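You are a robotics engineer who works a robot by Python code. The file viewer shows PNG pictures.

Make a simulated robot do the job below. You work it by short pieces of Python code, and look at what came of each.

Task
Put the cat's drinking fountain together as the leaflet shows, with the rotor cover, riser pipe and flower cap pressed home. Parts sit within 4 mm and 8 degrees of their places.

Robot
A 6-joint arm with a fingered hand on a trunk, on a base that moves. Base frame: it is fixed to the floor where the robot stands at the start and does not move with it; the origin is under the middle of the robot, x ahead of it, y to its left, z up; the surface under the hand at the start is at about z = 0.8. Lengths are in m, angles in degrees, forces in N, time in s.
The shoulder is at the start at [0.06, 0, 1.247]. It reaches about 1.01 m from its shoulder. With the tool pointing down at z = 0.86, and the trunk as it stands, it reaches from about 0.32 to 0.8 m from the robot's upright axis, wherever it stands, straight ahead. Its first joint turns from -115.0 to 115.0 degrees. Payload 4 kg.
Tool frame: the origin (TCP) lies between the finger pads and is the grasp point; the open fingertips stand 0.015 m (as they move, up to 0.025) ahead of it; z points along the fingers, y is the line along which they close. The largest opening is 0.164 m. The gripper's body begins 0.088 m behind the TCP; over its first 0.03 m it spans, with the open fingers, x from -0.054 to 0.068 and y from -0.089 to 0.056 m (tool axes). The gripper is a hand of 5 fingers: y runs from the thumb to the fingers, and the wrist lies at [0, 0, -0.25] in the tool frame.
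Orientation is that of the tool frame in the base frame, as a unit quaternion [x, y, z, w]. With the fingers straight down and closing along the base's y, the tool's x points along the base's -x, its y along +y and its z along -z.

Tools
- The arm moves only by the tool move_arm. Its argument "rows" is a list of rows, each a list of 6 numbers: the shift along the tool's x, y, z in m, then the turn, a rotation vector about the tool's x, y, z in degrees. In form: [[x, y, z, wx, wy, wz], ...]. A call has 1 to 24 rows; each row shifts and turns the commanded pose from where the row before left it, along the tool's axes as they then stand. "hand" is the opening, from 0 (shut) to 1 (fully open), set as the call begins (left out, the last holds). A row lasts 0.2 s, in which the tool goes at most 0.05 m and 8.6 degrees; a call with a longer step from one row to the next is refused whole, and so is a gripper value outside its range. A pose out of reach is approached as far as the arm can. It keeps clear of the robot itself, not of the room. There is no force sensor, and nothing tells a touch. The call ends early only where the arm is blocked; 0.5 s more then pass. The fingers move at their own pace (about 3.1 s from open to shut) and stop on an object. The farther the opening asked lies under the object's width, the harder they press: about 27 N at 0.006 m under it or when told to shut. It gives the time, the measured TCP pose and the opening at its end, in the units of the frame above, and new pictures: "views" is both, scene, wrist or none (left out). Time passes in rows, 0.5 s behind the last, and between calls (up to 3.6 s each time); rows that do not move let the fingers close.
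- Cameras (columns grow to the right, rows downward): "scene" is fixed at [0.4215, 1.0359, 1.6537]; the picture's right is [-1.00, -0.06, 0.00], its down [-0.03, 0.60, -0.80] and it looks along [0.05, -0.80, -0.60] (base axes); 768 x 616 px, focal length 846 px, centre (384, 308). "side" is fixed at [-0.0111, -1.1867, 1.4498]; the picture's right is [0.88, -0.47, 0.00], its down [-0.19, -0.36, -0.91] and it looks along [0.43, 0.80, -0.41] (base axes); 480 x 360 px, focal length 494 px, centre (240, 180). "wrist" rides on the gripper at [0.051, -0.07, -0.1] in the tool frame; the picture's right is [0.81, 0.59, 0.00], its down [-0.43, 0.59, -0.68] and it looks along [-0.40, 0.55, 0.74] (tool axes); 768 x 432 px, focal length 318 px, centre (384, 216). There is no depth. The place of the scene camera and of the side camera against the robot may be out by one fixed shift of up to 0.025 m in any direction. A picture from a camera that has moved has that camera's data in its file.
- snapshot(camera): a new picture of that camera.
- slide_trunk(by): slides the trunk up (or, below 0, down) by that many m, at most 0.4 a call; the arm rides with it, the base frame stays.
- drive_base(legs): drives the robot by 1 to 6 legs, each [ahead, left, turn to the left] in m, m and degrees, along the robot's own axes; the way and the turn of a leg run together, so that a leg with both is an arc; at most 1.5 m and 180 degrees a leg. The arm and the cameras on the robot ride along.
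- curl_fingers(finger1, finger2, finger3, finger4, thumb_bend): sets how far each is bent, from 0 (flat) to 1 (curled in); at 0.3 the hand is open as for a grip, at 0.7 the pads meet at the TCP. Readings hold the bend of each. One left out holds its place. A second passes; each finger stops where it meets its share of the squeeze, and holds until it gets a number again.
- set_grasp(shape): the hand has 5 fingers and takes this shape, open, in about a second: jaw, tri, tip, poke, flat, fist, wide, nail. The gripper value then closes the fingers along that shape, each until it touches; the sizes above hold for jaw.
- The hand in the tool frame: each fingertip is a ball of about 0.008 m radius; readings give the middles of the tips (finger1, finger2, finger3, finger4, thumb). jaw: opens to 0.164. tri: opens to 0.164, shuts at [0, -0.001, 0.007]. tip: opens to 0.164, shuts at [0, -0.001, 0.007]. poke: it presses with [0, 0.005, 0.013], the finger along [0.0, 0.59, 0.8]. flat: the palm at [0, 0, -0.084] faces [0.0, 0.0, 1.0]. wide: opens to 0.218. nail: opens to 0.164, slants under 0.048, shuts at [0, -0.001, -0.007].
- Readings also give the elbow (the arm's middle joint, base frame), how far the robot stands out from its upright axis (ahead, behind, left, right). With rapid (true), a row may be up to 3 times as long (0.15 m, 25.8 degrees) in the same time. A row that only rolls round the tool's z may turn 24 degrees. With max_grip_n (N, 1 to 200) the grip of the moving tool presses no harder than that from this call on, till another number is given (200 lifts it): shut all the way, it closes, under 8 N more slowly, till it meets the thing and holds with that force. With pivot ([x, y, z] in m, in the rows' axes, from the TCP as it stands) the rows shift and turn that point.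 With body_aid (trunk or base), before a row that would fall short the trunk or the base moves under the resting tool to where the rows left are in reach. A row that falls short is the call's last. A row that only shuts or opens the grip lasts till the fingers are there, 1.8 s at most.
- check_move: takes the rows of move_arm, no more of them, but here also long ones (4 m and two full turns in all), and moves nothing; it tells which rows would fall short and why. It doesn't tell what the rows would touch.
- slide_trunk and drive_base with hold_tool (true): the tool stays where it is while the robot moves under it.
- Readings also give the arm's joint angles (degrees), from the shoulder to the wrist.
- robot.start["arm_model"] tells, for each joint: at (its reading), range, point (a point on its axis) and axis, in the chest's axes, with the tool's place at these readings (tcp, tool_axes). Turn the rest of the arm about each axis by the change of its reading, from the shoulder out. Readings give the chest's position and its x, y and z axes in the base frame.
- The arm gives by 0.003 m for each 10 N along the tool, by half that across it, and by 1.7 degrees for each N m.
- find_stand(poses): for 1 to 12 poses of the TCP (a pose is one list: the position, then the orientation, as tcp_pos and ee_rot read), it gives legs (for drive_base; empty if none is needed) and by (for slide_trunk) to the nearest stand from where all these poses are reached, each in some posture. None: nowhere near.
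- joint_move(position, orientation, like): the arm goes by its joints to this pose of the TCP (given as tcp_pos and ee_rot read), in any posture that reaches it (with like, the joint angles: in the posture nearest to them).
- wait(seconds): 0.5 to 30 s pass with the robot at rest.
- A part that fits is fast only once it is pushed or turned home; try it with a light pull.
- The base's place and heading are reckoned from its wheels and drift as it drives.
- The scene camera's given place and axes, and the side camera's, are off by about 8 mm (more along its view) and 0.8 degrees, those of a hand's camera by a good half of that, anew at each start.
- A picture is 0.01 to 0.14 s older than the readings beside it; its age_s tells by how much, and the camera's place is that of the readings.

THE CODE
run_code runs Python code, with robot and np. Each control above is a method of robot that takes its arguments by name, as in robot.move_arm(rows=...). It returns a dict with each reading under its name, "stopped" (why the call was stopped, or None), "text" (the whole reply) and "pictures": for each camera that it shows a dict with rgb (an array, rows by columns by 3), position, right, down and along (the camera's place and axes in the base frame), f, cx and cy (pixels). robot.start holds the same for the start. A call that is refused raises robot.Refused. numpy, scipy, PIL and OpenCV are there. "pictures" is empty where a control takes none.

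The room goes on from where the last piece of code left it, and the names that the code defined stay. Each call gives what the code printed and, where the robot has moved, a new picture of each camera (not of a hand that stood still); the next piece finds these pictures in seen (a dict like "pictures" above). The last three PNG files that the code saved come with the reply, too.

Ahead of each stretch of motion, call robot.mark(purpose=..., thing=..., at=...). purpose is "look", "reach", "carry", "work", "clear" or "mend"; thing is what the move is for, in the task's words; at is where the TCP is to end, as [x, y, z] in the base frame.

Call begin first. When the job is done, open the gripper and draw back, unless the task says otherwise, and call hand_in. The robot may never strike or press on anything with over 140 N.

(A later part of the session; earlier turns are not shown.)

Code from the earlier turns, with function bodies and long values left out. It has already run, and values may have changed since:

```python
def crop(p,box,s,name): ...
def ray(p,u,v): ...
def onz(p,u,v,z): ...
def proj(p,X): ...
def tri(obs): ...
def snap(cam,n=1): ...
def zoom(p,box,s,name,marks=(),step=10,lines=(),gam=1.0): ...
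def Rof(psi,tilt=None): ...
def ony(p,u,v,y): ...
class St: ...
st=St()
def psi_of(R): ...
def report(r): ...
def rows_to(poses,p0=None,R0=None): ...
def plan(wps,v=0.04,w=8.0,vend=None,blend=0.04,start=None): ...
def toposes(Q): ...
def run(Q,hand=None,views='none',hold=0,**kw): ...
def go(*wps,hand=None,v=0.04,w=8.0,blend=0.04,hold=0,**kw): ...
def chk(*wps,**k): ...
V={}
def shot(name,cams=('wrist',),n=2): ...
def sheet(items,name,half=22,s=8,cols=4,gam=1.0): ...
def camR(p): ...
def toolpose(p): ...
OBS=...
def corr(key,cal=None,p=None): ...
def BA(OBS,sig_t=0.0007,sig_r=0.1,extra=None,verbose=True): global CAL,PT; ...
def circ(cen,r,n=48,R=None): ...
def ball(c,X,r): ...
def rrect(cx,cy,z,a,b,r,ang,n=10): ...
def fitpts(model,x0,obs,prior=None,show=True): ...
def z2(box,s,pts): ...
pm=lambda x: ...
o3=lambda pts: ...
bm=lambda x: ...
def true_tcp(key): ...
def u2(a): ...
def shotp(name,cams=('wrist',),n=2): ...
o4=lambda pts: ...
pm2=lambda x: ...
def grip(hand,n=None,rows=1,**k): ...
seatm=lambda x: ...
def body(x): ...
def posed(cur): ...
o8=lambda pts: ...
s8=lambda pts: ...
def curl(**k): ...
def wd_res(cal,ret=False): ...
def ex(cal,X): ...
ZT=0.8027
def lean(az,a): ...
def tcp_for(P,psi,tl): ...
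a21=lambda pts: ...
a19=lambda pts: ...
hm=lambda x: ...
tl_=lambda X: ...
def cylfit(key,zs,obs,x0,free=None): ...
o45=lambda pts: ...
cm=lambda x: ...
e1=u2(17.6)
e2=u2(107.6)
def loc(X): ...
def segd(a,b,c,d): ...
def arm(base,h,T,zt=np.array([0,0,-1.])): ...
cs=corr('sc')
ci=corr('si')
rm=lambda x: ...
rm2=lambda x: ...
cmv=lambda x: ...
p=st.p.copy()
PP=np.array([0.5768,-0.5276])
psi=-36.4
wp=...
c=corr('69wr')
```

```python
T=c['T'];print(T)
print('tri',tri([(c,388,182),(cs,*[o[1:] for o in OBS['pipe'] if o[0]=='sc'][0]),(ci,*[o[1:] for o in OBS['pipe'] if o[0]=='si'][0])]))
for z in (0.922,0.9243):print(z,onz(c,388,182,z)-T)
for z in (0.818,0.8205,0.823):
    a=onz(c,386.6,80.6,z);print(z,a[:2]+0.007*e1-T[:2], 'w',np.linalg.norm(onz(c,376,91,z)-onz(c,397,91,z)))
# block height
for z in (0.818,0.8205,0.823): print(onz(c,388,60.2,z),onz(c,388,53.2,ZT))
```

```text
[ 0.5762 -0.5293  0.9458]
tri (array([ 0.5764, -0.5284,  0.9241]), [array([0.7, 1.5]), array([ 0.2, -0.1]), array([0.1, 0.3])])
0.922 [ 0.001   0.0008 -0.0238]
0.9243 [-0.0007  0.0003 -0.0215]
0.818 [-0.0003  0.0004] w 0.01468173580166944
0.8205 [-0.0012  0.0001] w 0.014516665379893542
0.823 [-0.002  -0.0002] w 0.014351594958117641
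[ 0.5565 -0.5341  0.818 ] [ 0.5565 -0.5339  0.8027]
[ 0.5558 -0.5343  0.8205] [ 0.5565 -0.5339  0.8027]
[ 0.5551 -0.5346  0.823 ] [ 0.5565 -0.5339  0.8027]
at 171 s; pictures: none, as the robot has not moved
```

```python
p=st.p.copy()
go((p[0]-0.0003,p[1]+0.0004,0.875,psi),v=0.025,hand=0.2)
shotp('70')
r=grip(0.0,20)
shotp('71',('wrist','side'))
sheet([('70wr',388,200),('71wr',388,200)],'a.png',half=115,s=3,cols=2,gam=0.9)
```

```text
t 172.8 tcp [0.5764, -0.5269, 0.876] err mm [0.4 1.8 1. ] rot err [0.   0.   0.29] w 0.0327 stop None
70 true [ 0.5765 -0.5272  0.8758] off mm [0.5 1.5 0.8] rot [ 0.01 -0.05  0.18] tips [[22.5, -7.4, 6.1], [14.1, 19.3, 6.6], [-13.3, 18.5, 6.9], [-22.9, -7.1, 6.6], [-0.9, -23.9, 6.0]]
t 174.6 tcp [0.5766, -0.5269, 0.8763] err mm [0.6 1.8 1.3] rot err [0.   0.   0.29] w 0.0093 stop None
tips [[11.1, -4.8, 6.0], [6.9, 9.7, 5.7], [-7.0, 10.3, 5.9], [-10.8, -4.4, 6.0], [-0.2, -11.0, 5.9]] [0.69, 0.69, 0.68, 0.68, 0.68]
71 true [ 0.5767 -0.5273  0.8761] off mm [0.7 1.4 1.1] rot [-0.03 -0.08  0.18] tips [[11.1, -4.8, 6.0], [6.9, 9.7, 5.7], [-7.0, 10.3, 5.9], [-10.8, -4.4, 6.0], [-0.2, -11.0, 5.9]]
at 175 s; pictures: scene, wrist, side, a.png
```

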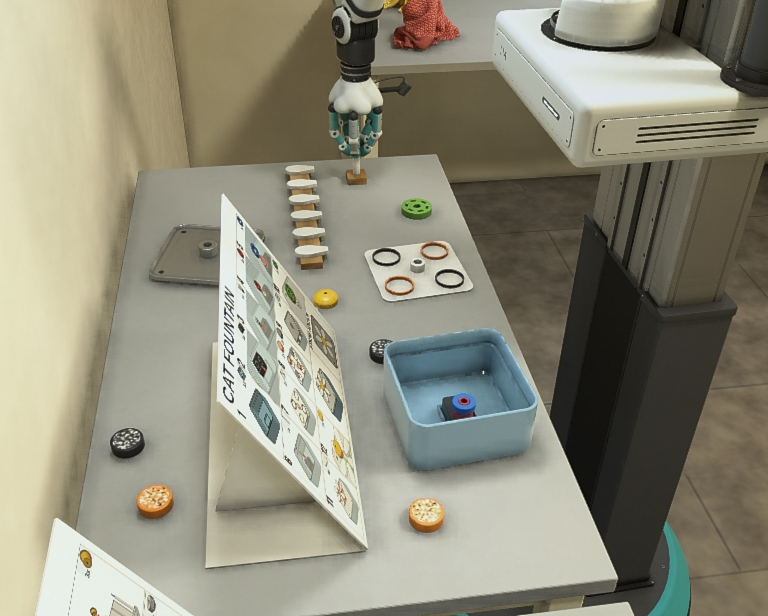

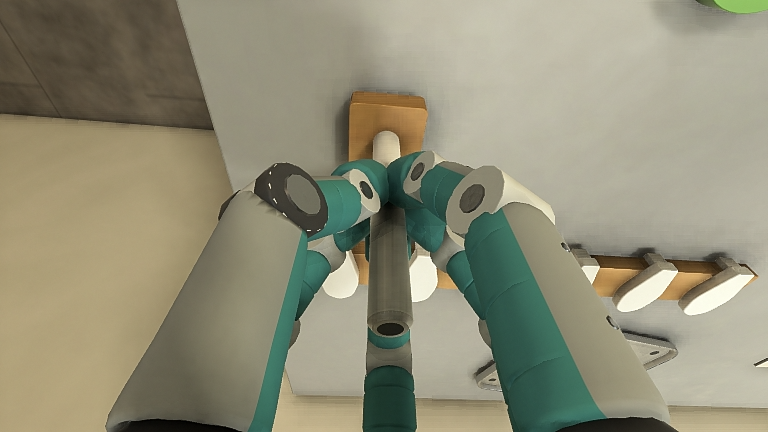

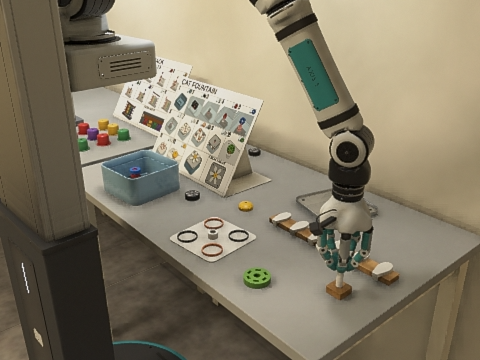

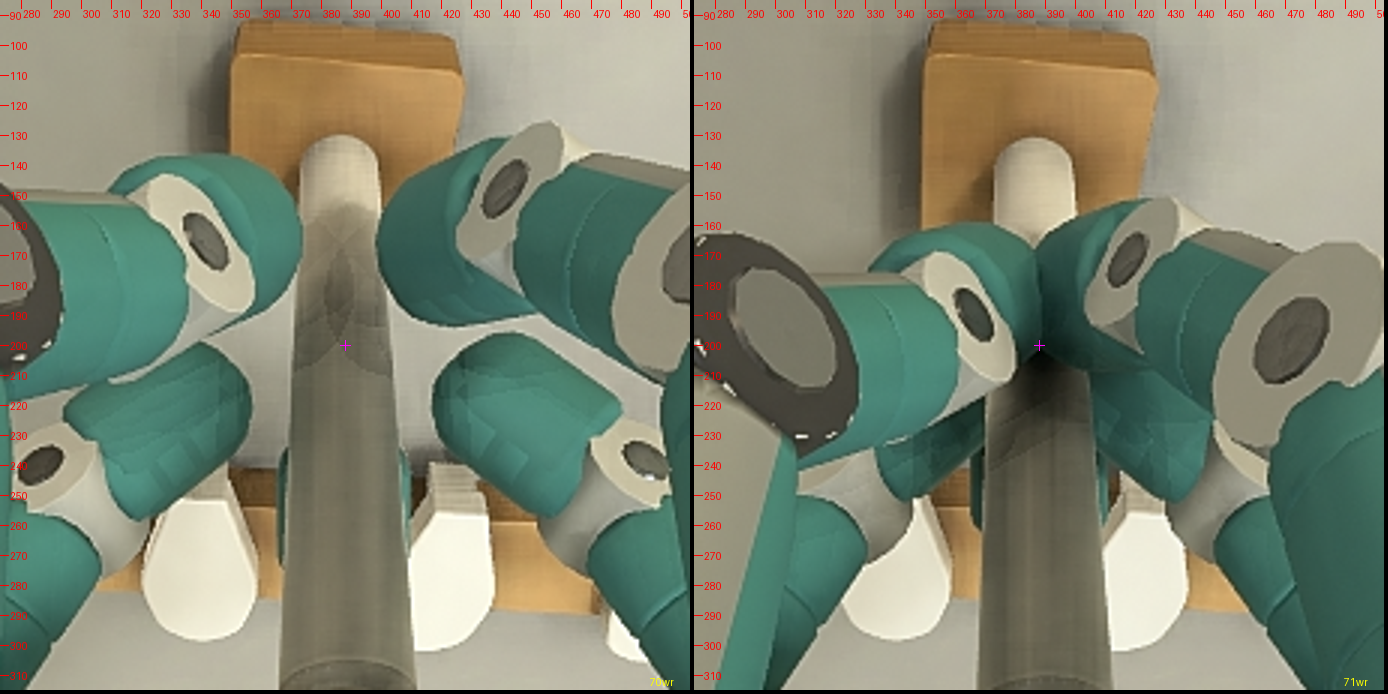

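```python
robot.mark(purpose='carry',thing='riser pipe',at=[0.3746,0.1587,0.892])
p=st.p.copy()
go((p[0],p[1],0.915,psi),v=0.012)
shotp('72',('wrist','side','scene'),n=3)
sheet([('72wr',388,135),('72wr',389,320),('72si',341,265),('72sc',356,160)],'a.png',half=35,s=8,cols=2,gam=0.9)
```

```text
t 175.9 tcp [0.5759, -0.5264, 0.9165] err mm [-0.1  2.3  1.5] rot err [-0.04 -0.11  0.15] w 0.0093 stop None
72 true [ 0.576  -0.5282  0.9166] off mm [0.  0.5 1.6] rot [-0.02 -0.06  0.11] tips [[11.1, -4.8, 6.0], [6.9, 9.7, 5.7], [-7.0, 10.3, 5.9], [-10.8, -4.4, 6.0], [-0.2, -11.0, 5.9]]
at 176 s; pictures: scene, wrist, side, a.png
```

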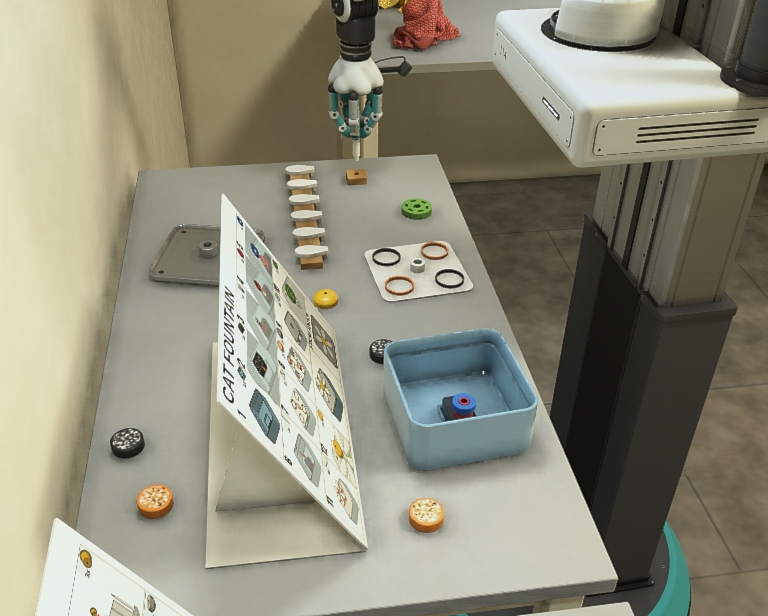

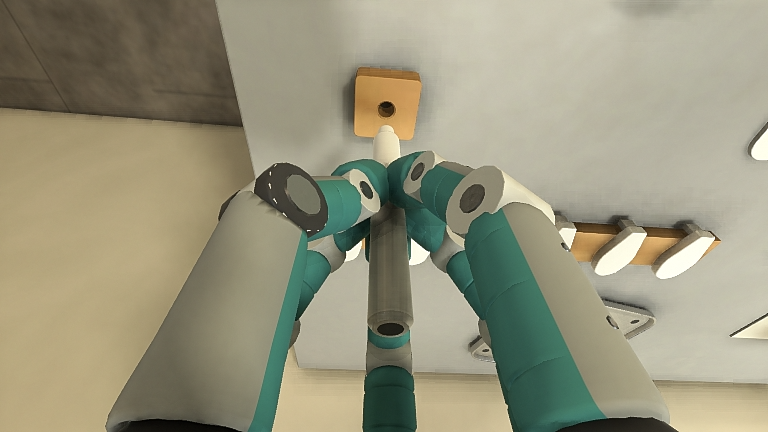

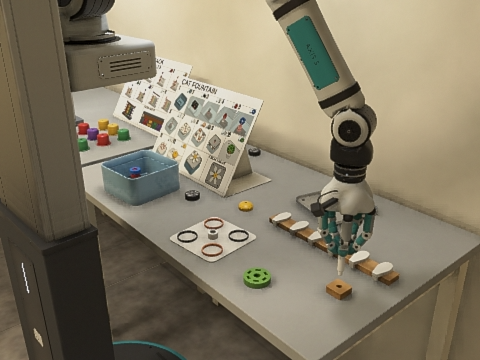

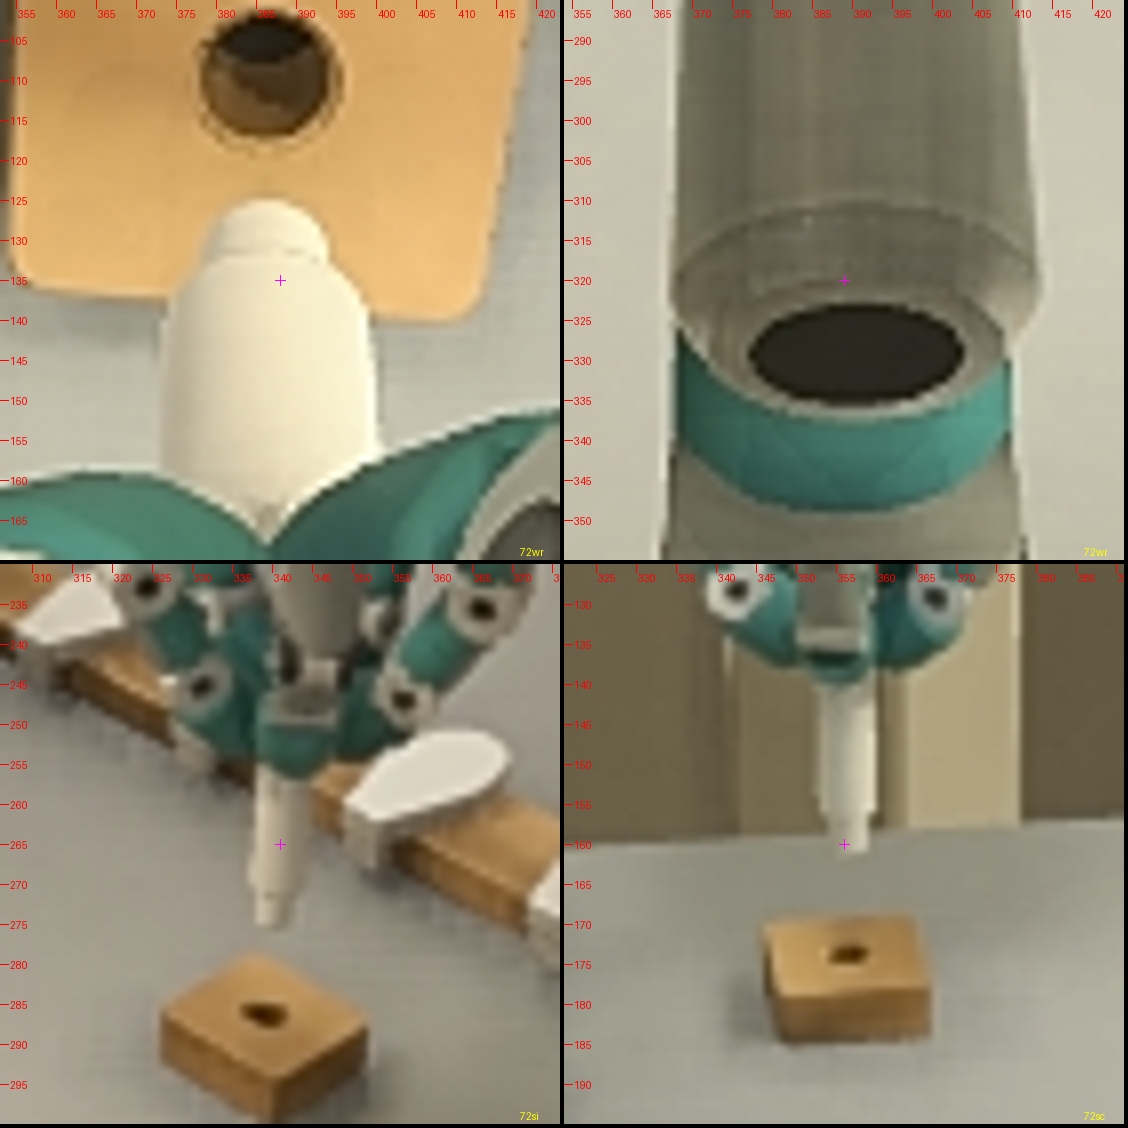

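```python
c=corr('72wr');T=c['T']
top=onz(c,390.5,329.3,T[2]+0.0478);sh=onz(c,386.3,131.4,T[2]-0.058)+np.r_[0.007*e1,0]
print('top',np.round((top-T)*1000,1),'shoulder',np.round((sh-T)*1000,1))
for L in (0.066,0.068,0.070):print(L,np.round((onz(c,386.3,124.8,T[2]-L)+np.r_[0.0045*e1,0]-T)*1000,1), np.linalg.norm(onz(c,378.5,131,T[2]-L+0.002)-onz(c,394,131,T[2]-L+0.002)))
print(tri([(cs,356.6,160.3),(ci,340.2,274.3)])[0]-T)
SM=np.array([0.3746,0.1587,0.8347])
p=st.p.copy()
wp=[(p[0]-0.003,p[1]+0.01,0.985,psi),(0.50,-0.03,0.99,psi),(SM[0]+0.003,SM[1]-0.006,0.99,psi),(SM[0]-0.0005,SM[1]-0.0015,0.936,psi)]
chk(*wp,blend=0.04)
```

```text
top [ 2.3  1.3 47.8] shoulder [  0.8   0.2 -58. ]
0.066 [ -1.3  -0.4 -66. ] 0.008452682528644213
0.068 [ -0.4  -0.1 -68. ] 0.008559291208658898
0.07 [  0.6   0.2 -70. ] 0.008665899888673547
[ 0.0004 -0.0002 -0.0687]
22 every row is in reach
fingertips at the last pose, as now bent (base frame): [[0.362, 0.161, 0.93], [0.374, 0.169, 0.93], [0.385, 0.161, 0.93], [0.38, 0.147, 0.93], [0.367, 0.148, 0.93]]
at 176 s; pictures: scene, wrist, side
```

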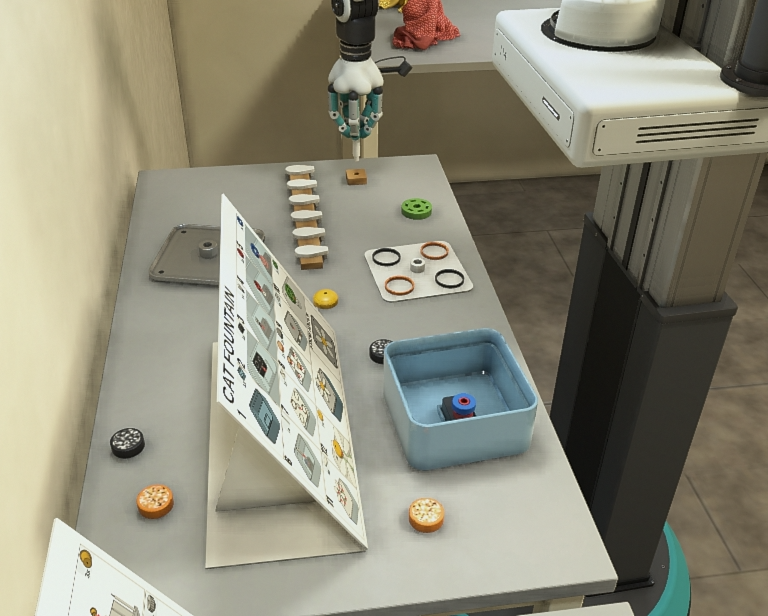

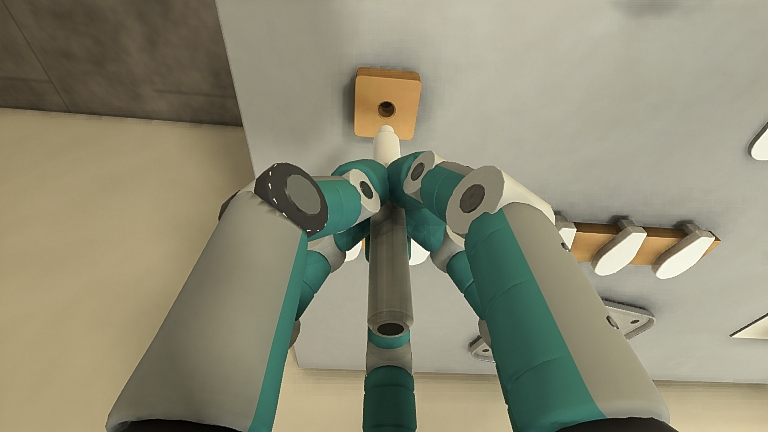

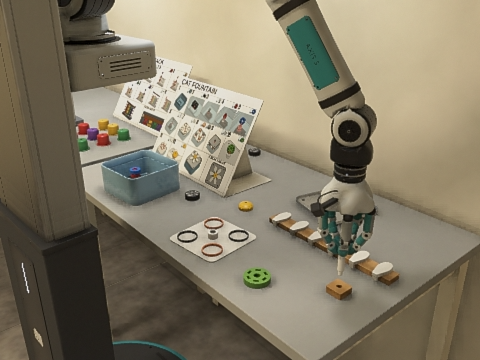

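```python
go(*wp,blend=0.04)
shotp('73',('wrist','scene'),n=3)
c=corr('73wr');T=c['T']
zoom(V['73wr'],(345,80,435,170),10,'a.png',marks=[tuple(proj(c,SM))],gam=0.7,step=5)
sheet([('73wr',389,320),('73sc',458,390)],'b.png',half=35,s=8,cols=2,gam=0.9)
```

```text
t 181.3 tcp [0.3731, 0.1576, 0.9349] err mm [-1.   0.4 -1.1] rot err [-0.14 -0.07  0.29] w 0.0092 stop None
73 true [0.3738 0.1581 0.9356] off mm [-0.3  0.9 -0.4] rot [-0.15 -0.05  0.17] tips [[11.4, -2.7, 5.8], [6.9, 9.7, 5.7], [-7.0, 10.3, 5.9], [-10.8, -4.4, 6.0], [-0.2, -11.0, 5.9]]
at 181 s; pictures: scene, wrist, side, a.png, b.png
```

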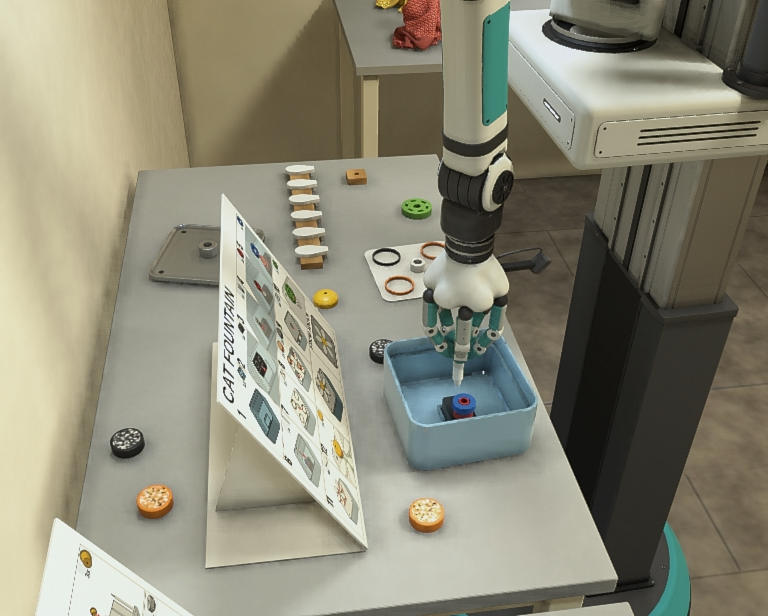

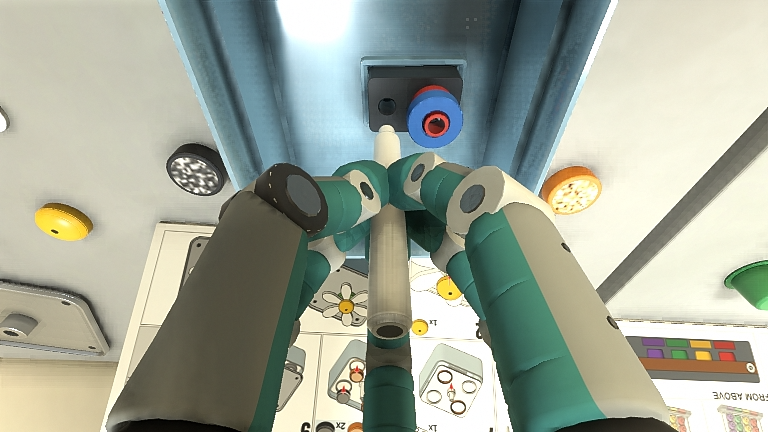

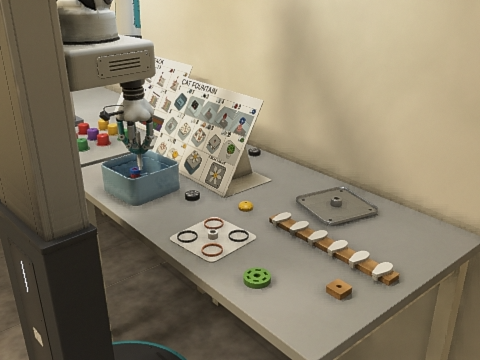

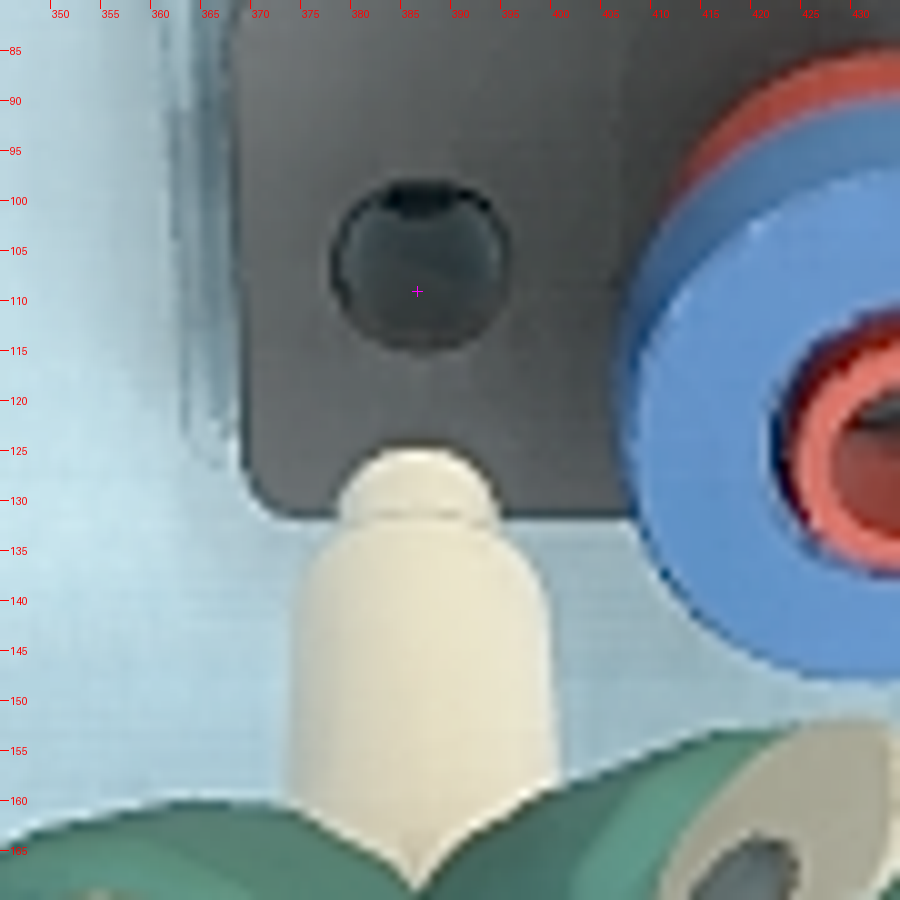

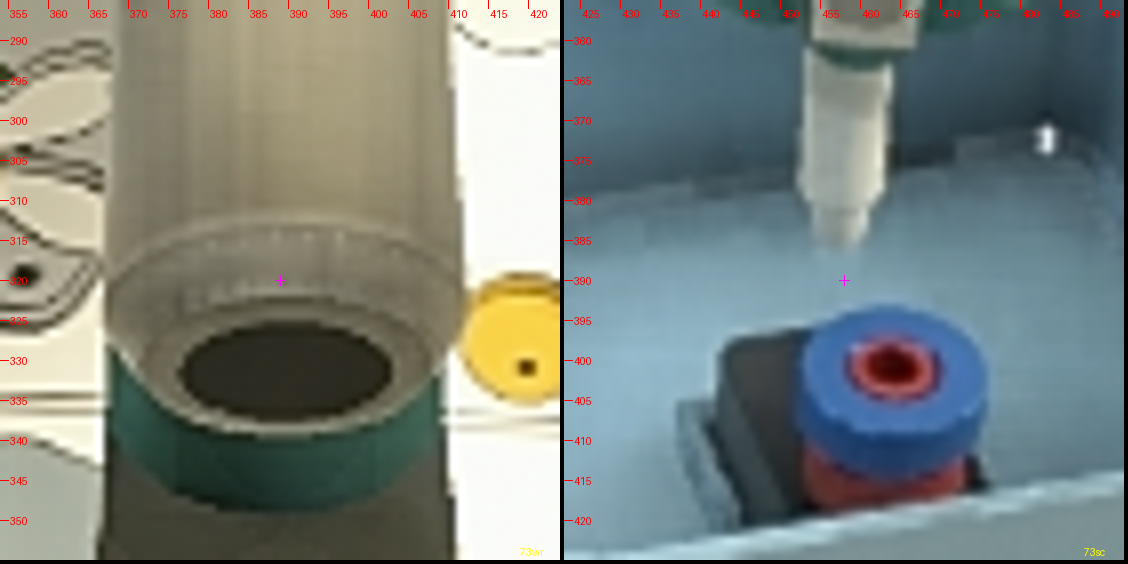

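```python
hole=onz(c,387.2,106.5,0.8347)
tip=onz(c,386.8,124.7,T[2]-0.0687)+np.r_[0.0043*e1,0]
sh=onz(c,386.8,131.6,T[2]-0.0578)+np.r_[0.007*e1,0]
print('T',loc(T),'hole',loc(hole),'tip',loc(tip),'sh',loc(sh),'top',loc(onz(c,389.8,331.3,T[2]+0.048)))
for z in (0.8337,0.8357):print(z,loc(onz(c,387.2,106.5,z)))
# scene: lateral check
print('scene tip',loc(onz(cs,457.2,384.0,T[2]-0.0687)),'scene hole',loc(onz(cs,455.9,401.0,0.8347)))
print('tri hole',tri([(c,387.2,106.5),(cs,455.9,401.0)]))
print('pump edges',loc(onz(c,385,131.8,0.8347)),loc(onz(c,368.7,106,0.8347)))
```

```text
T [ -1.6 -29.5] hole [ -2.4 -28.9] tip [ -1.9 -29.4] sh [ -0.8 -29.4] top [  1.9 -29.1]
0.8337 [ -1.9 -28.9]
0.8357 [ -2.8 -28.9]
scene tip [ -0.3 -29.2] scene hole [ -0.7 -29.5]
tri hole (array([0.3739, 0.1583, 0.8342]), [array([-0.7,  1. ]), array([0.5, 0.3])])
pump edges [ 15.3 -30.3] [ -2.7 -40.7]
at 181 s; pictures: none, as the robot has not moved
```

```python
p=st.p.copy();d=-0.0005*e1+0.0004*e2
go((p[0]+d[0],p[1]+d[1],0.92,psi),(p[0]+d[0],p[1]+d[1],0.906,psi),v=0.012,blend=0.005)
shotp('74',('wrist','scene'),n=3)
c=corr('74wr');T=c['T']
zoom(V['74wr'],(345,90,435,170),10,'a.png',gam=0.7,step=5)
sheet([('74sc',458,395)],'b.png',half=30,s=10,cols=1,gam=0.9)
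```

```text
t 182.6 tcp [0.3728, 0.1563, 0.9058] err mm [-0.7 -1.1 -0.2] rot err [-0.14 -0.07  0.15] w 0.0092 stop None
74 true [0.3734 0.1562 0.9068] off mm [-0.1 -1.2  0.8] rot [-0.09 -0.04  0.09] tips [[11.4, -2.7, 5.8], [6.9, 9.7, 5.7], [-7.0, 10.3, 5.9], [-10.8, -4.4, 6.0], [-0.2, -11.0, 5.9]]
at 183 s; pictures: scene, wrist, side, a.png, b.png
```

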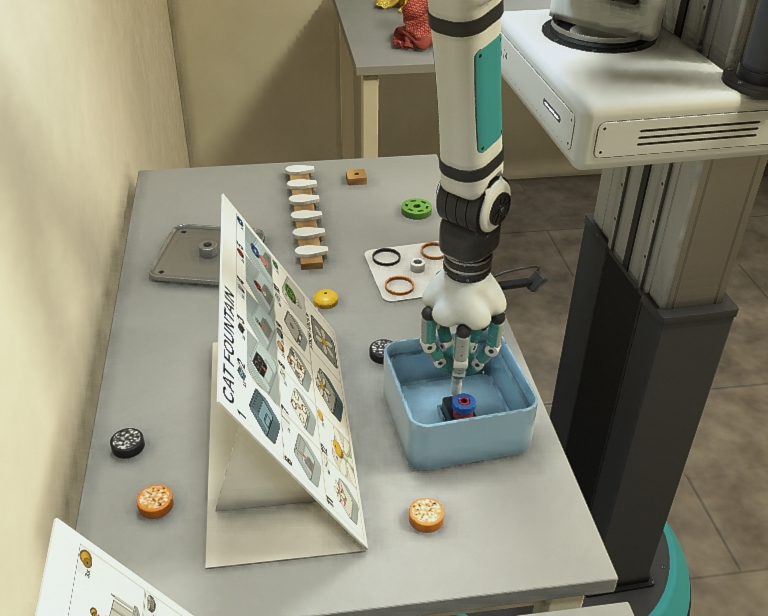

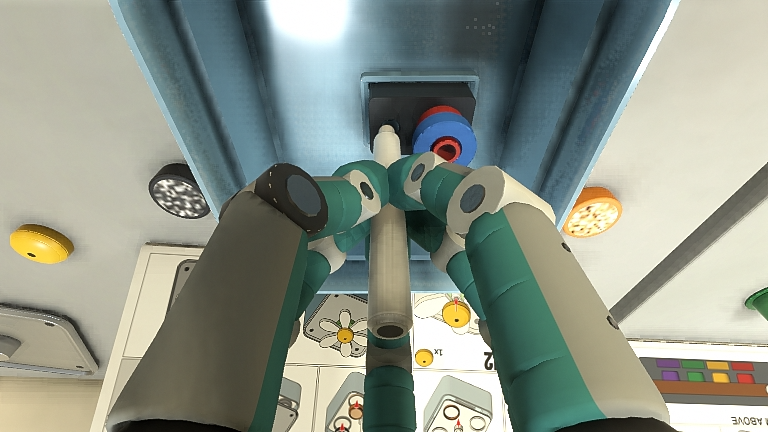

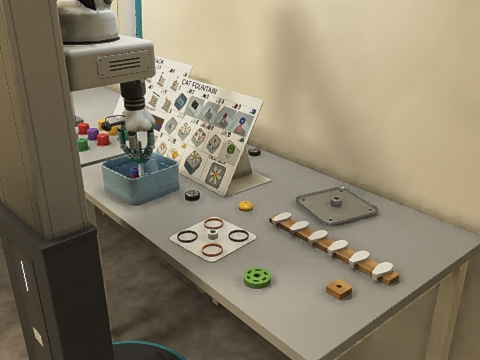

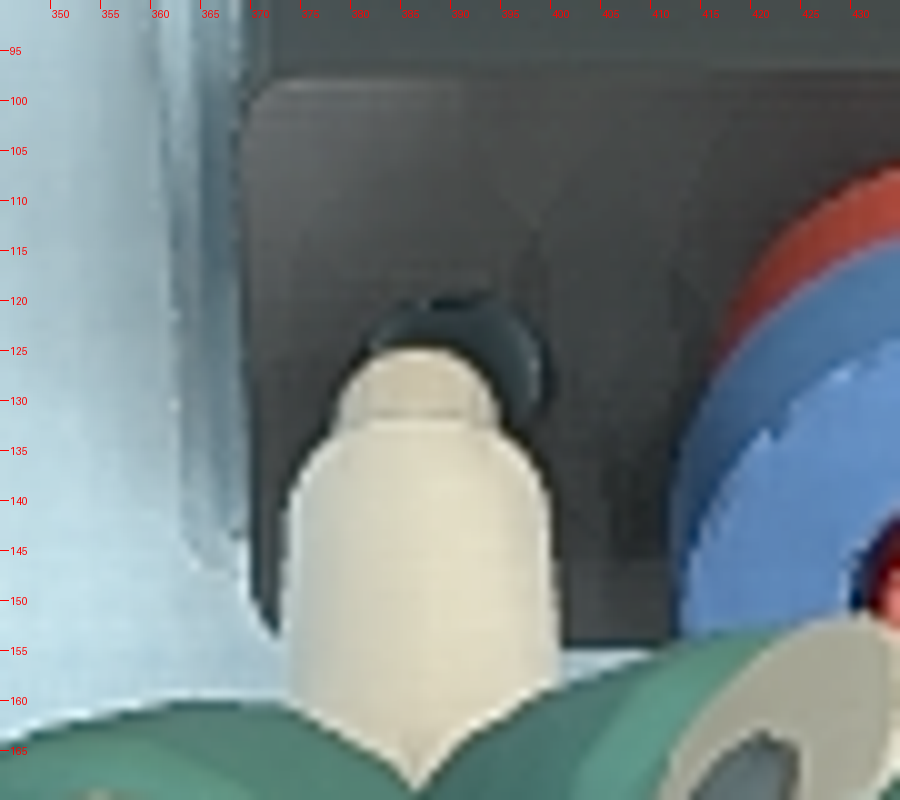

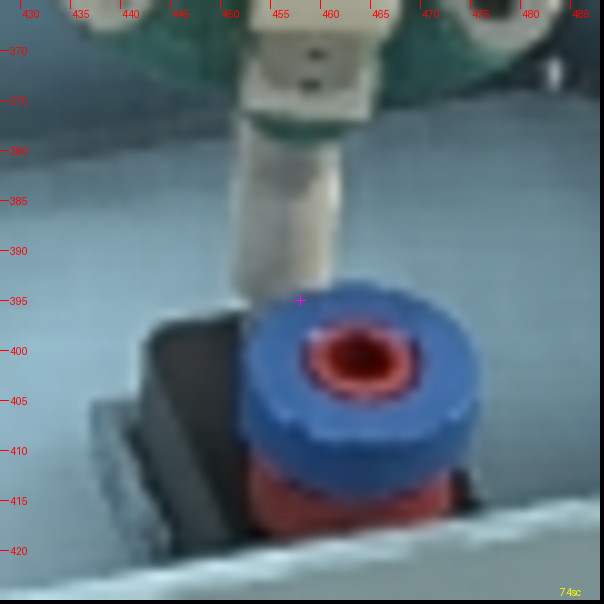

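```python
hole=onz(c,390.2,119.0,0.8347)+np.r_[0.0059*e1,0]
tip=onz(c,386.8,124.7,T[2]-0.0687)+np.r_[0.0043*e1,0]
print(loc(hole),loc(tip),loc(onz(c,400,97.3,0.8347)),loc(onz(c,405,154.7,0.8347)))
p=st.p.copy();d=-0.0002*e1+0.0018*e2
go((p[0]+d[0],p[1]+d[1],0.9055,psi),(p[0]+d[0],p[1]+d[1],0.9035,psi),v=0.002,blend=0.0005)
shotp('75',('wrist',),n=3)
c=corr('75wr');T=c['T']
zoom(V['75wr'],(345,90,435,170),10,'a.png',gam=0.6,step=5)
```

```text
[ -2.9 -29.1] [ -2.8 -31. ] [-21.1 -24. ] [ 14.3 -19.9]
t 183.7 tcp [0.3731, 0.1596, 0.9038] err mm [0.3 0.5 0.3] rot err [-0.14 -0.07  0.29] w 0.0092 stop None
75 true [0.3715 0.1599 0.9043] off mm [-1.3  0.8  0.8] rot [-0.23 -0.06  0.21] tips [[11.4, -2.7, 5.8], [6.9, 9.7, 5.7], [-7.0, 10.3, 5.9], [-10.8, -4.4, 6.0], [-0.2, -11.0, 5.9]]
at 184 s; pictures: scene, wrist, side, a.png
```

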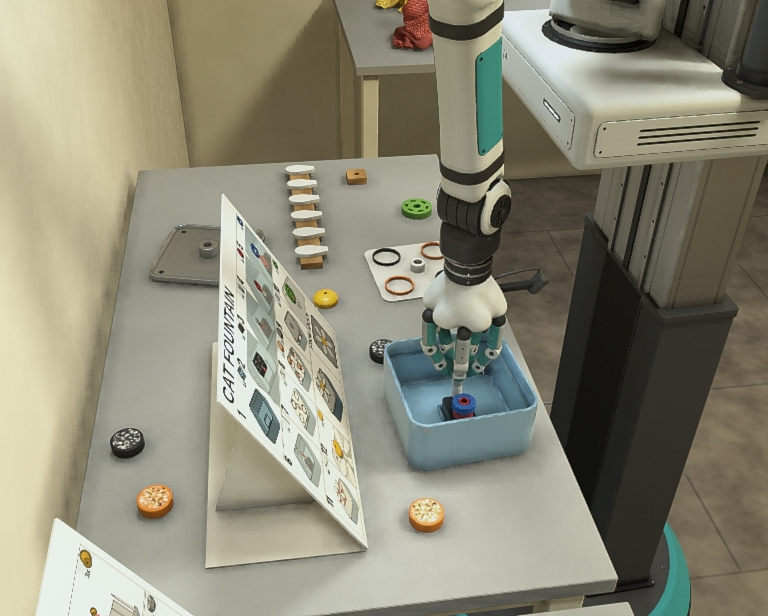

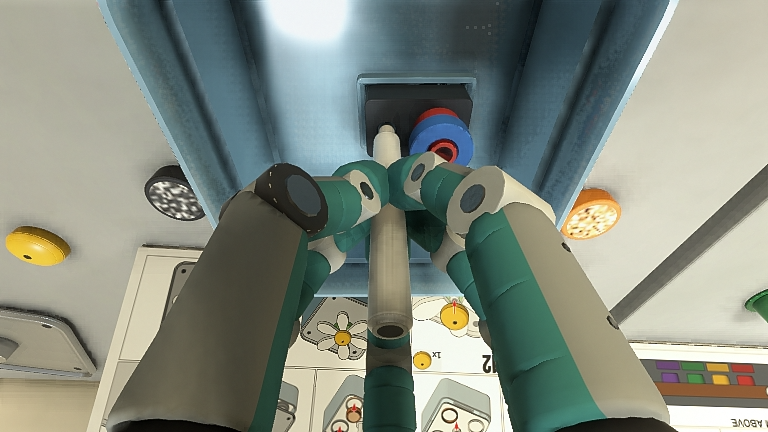

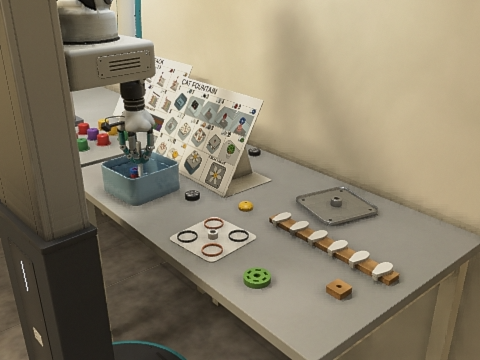

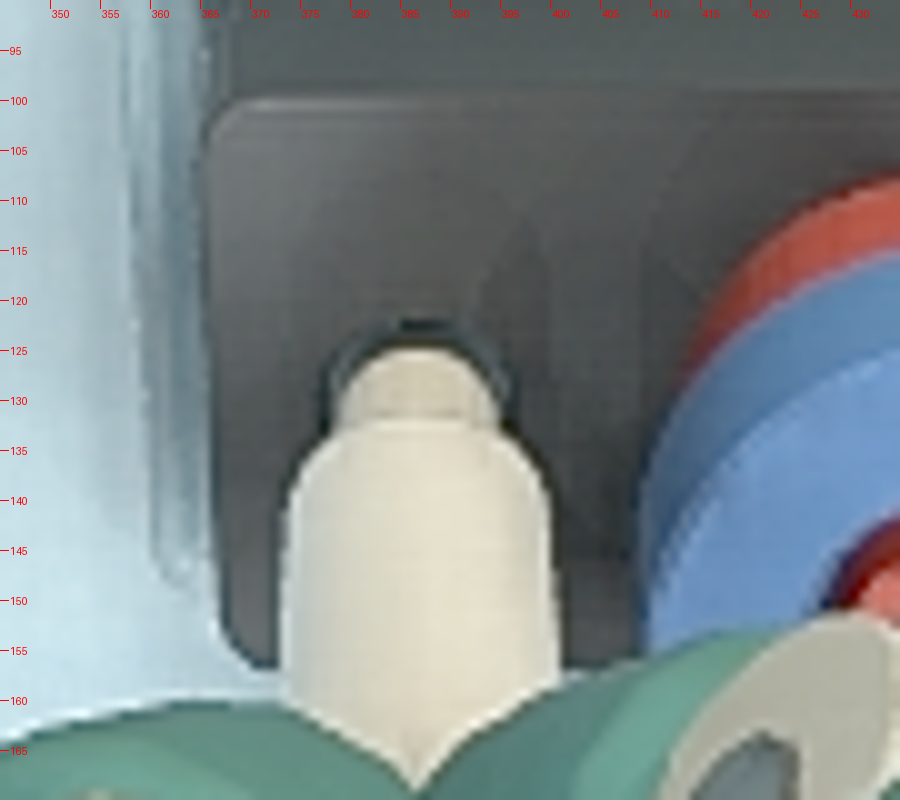

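```python
p=st.p.copy()
go((p[0],p[1],0.891,psi),v=0.003)
shotp('76',('wrist',),n=3)
c=corr('76wr');T=c['T']
zoom(V['76wr'],(345,90,435,170),10,'a.png',gam=0.6,step=5)
```

```text
t 185.3 tcp [0.373, 0.16, 0.8915] err mm [0.2 0.9 0.5] rot err [-0.14 -0.07  0.29] w 0.0093 stop None
76 true [0.372  0.159  0.8934] off mm [-0.7 -0.1  2.4] rot [-0.18  0.02  0.23] tips [[10.7, -3.5, 6.6], [6.9, 9.7, 5.7], [-7.0, 10.3, 5.9], [-10.8, -4.4, 6.0], [-0.2, -11.0, 5.9]]
at 185 s; pictures: scene, wrist, side, a.png
```

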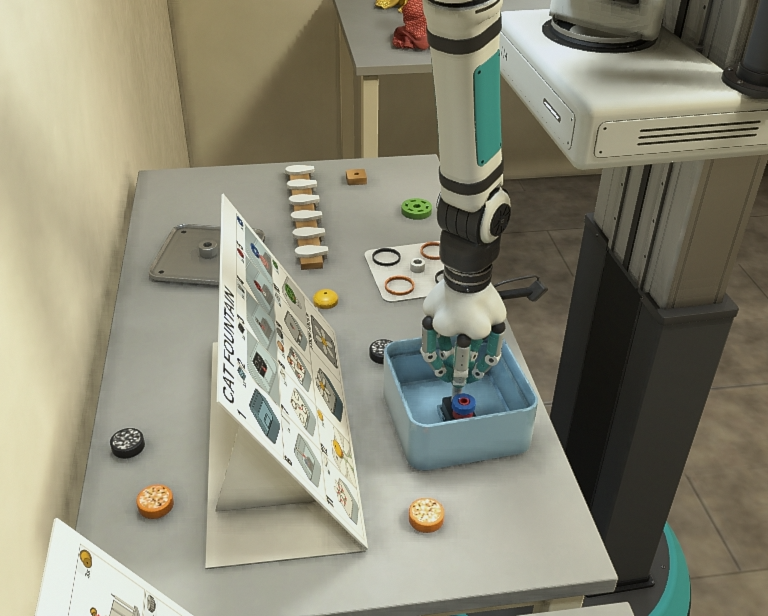

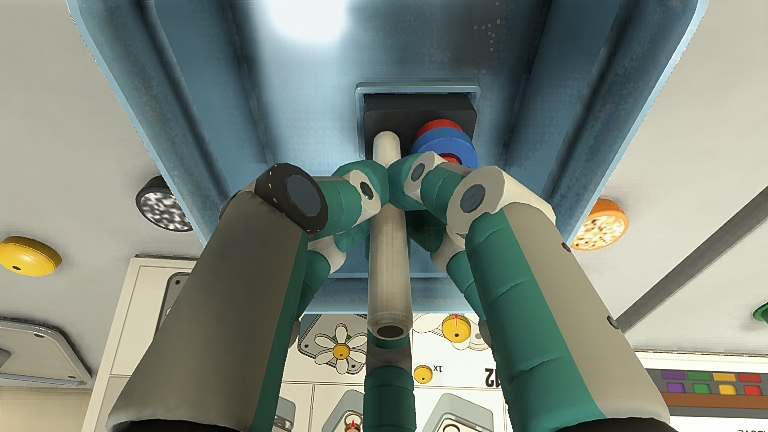

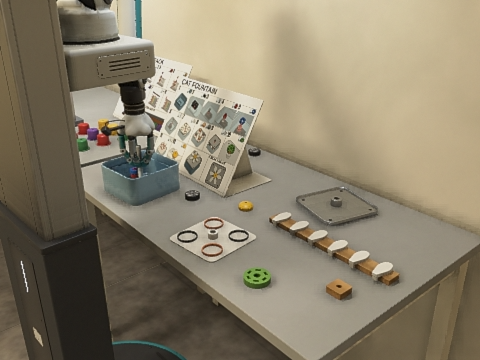

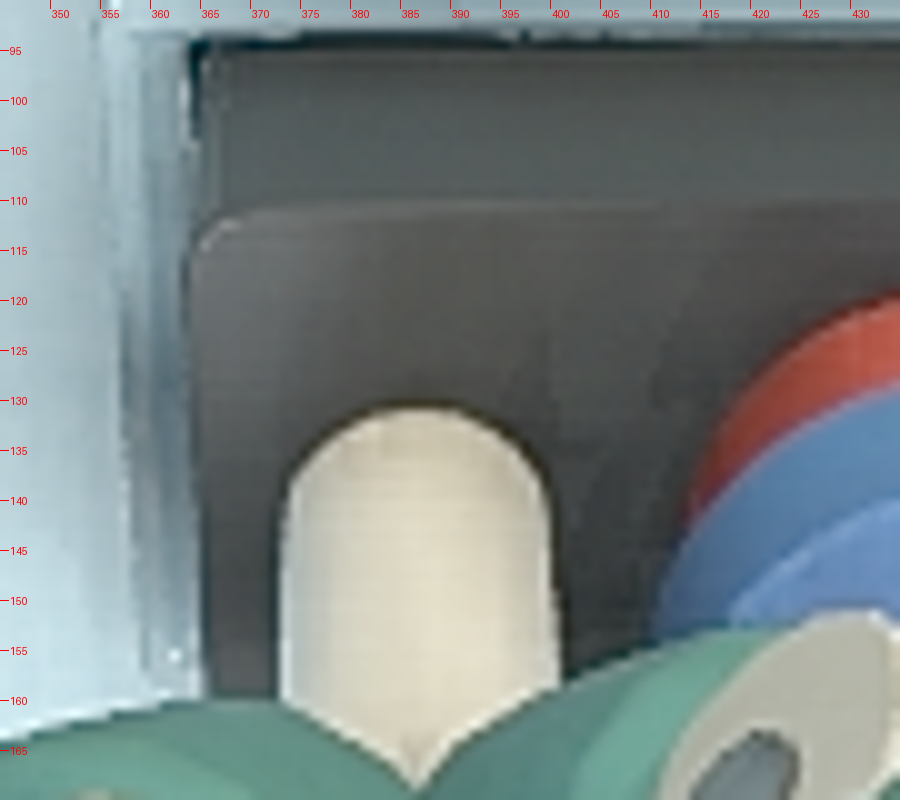

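```python
robot.mark(purpose='work',thing='riser pipe',at=[0.373,0.159,0.891])
p=st.p.copy()
go((p[0],p[1],0.883,psi),v=0.003,hand=0.0,max_grip_n=27,hold=1)
shotp('77')
go((p[0],p[1],0.895,psi),v=0.005)
shotp('78')
sheet([('76wr',395,120),('77wr',395,120),('78wr',395,120),('76wr',389,320),('77wr',389,320),('78wr',389,320)],'a.png',half=45,s=5,cols=3,gam=0.6)
```

```text
t 186.6 tcp [0.3712, 0.1582, 0.8922] err mm [-1.6 -0.9  9.2] rot err [ 0.07 -0.14  0.29] w 0.0101 stop None
77 true [0.3721 0.1588 0.8908] off mm [-0.7 -0.3  7.8] rot [ 0.05 -0.08  0.13] tips [[10.2, -4.2, 5.9], [6.7, 10.1, 4.6], [-7.0, 10.3, 5.9], [-9.8, -3.9, 4.6], [-0.1, -9.6, 5.0]]
t 187.7 tcp [0.372, 0.1588, 0.8953] err mm [-0.8 -0.3  0.3] rot err [-0.14 -0.07  0.15] w 0.01 stop None
78 true [0.3727 0.1597 0.8962] off mm [-0.   0.6  1.2] rot [-0.09 -0.08  0.16] tips [[10.2, -4.2, 5.9], [6.7, 10.1, 4.6], [-7.0, 10.3, 5.9], [-9.9, -4.2, 6.6], [-0.1, -9.6, 5.0]]
at 188 s; pictures: scene, wrist, side, a.png
```

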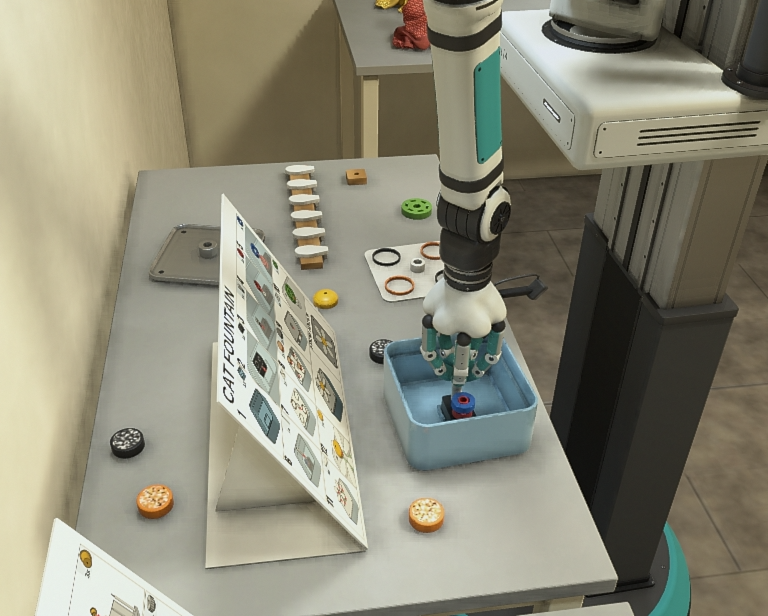

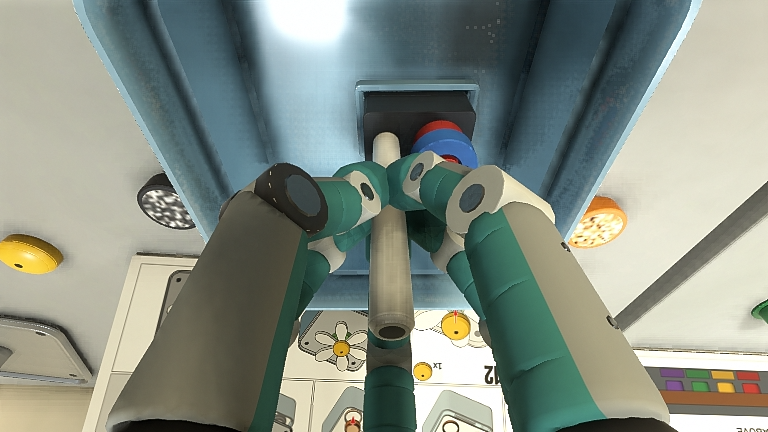

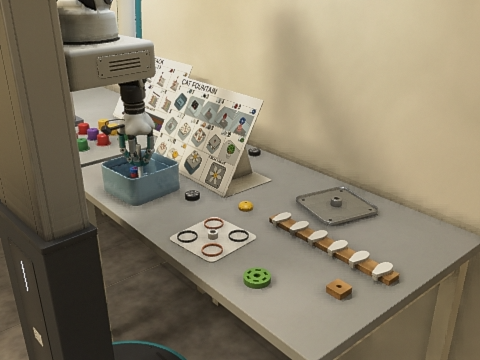

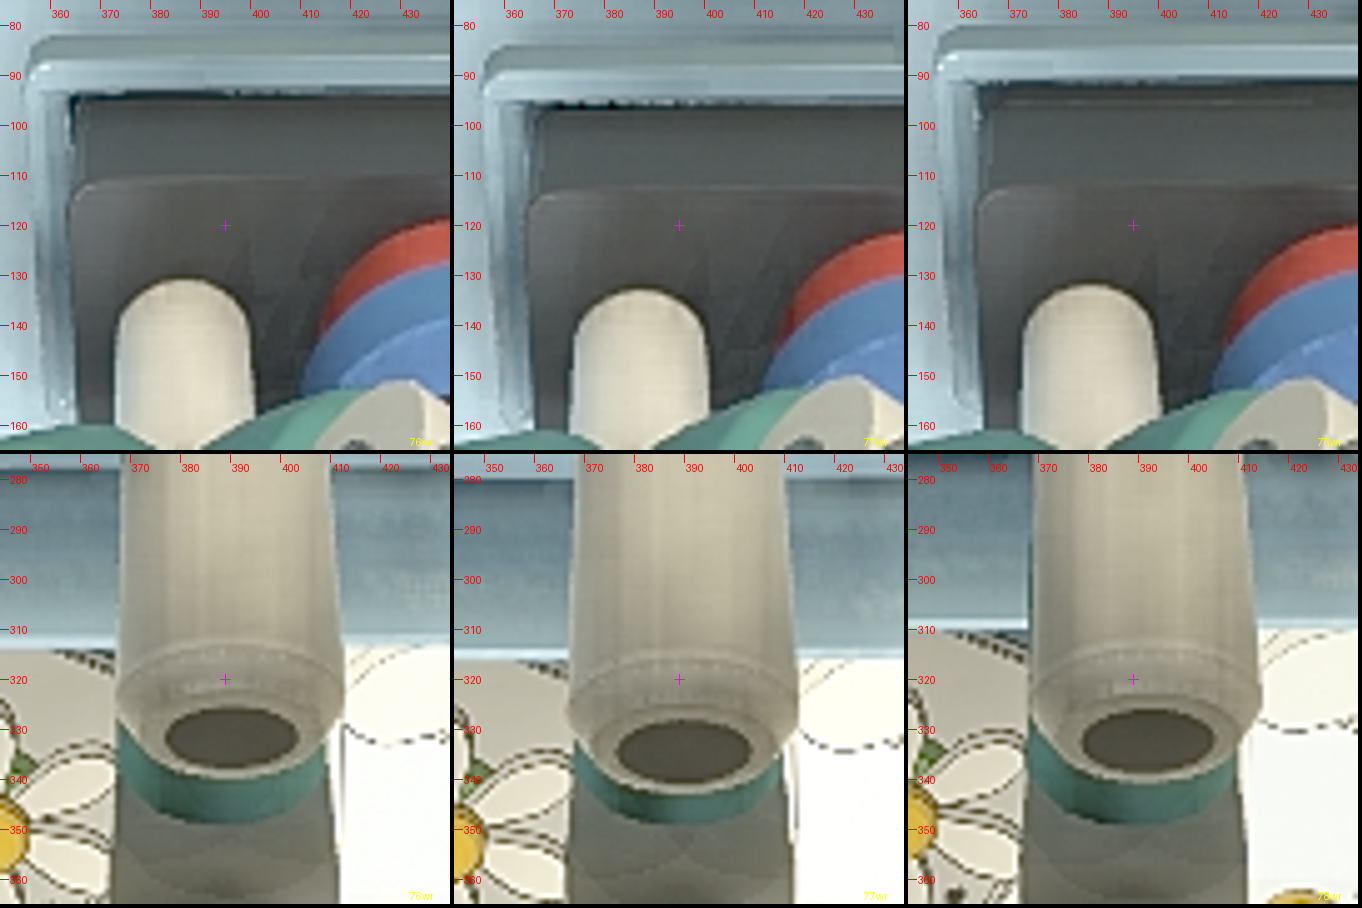

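```python
p=st.p.copy()
robot.mark(purpose='clear',thing='riser pipe',at=[p[0],p[1],0.98])
go((p[0],p[1],0.8905,psi),v=0.004,max_grip_n=10)
grip(0.24,10)
shotp('79',('wrist','scene','side'),n=3)
zoom(V['79sc'],(355,230,485,310),8,'a.png',gam=1.3)
zoom(V['0wr'],(325,60,515,230),6,'b.png',gam=1.3)
zoom(V['79si'],(160,205,270,270),9,'c.png',gam=1.3)
```

```text
t 188.8 tcp [0.3732, 0.1588, 0.8934] err mm [ 0.4 -0.3  2.9] rot err [-0.14 -0.07  0.29] w 0.0095 stop None
t 190.2 tcp [0.3726, 0.1591, 0.891] err mm [-0.2  0.   0.5] rot err [-0.14 -0.07  0.29] w 0.0399 stop None
tips [[25.9, -9.4, 6.4], [16.1, 22.2, 6.0], [-16.2, 21.9, 5.9], [-26.2, -8.5, 5.8], [0.2, -27.0, 6.1]] [0.61, 0.61, 0.6, 0.61, 0.6]
79 true [0.3724 0.1595 0.8922] off mm [-0.3  0.4  1.7] rot [-0.14  0.03  0.21] tips [[25.9, -9.4, 6.4], [16.1, 22.2, 6.0], [-16.2, 21.9, 5.9], [-26.2, -8.5, 5.8], [0.2, -27.0, 6.1]]
at 190 s; pictures: scene, wrist, side, a.png, b.png, c.png
```

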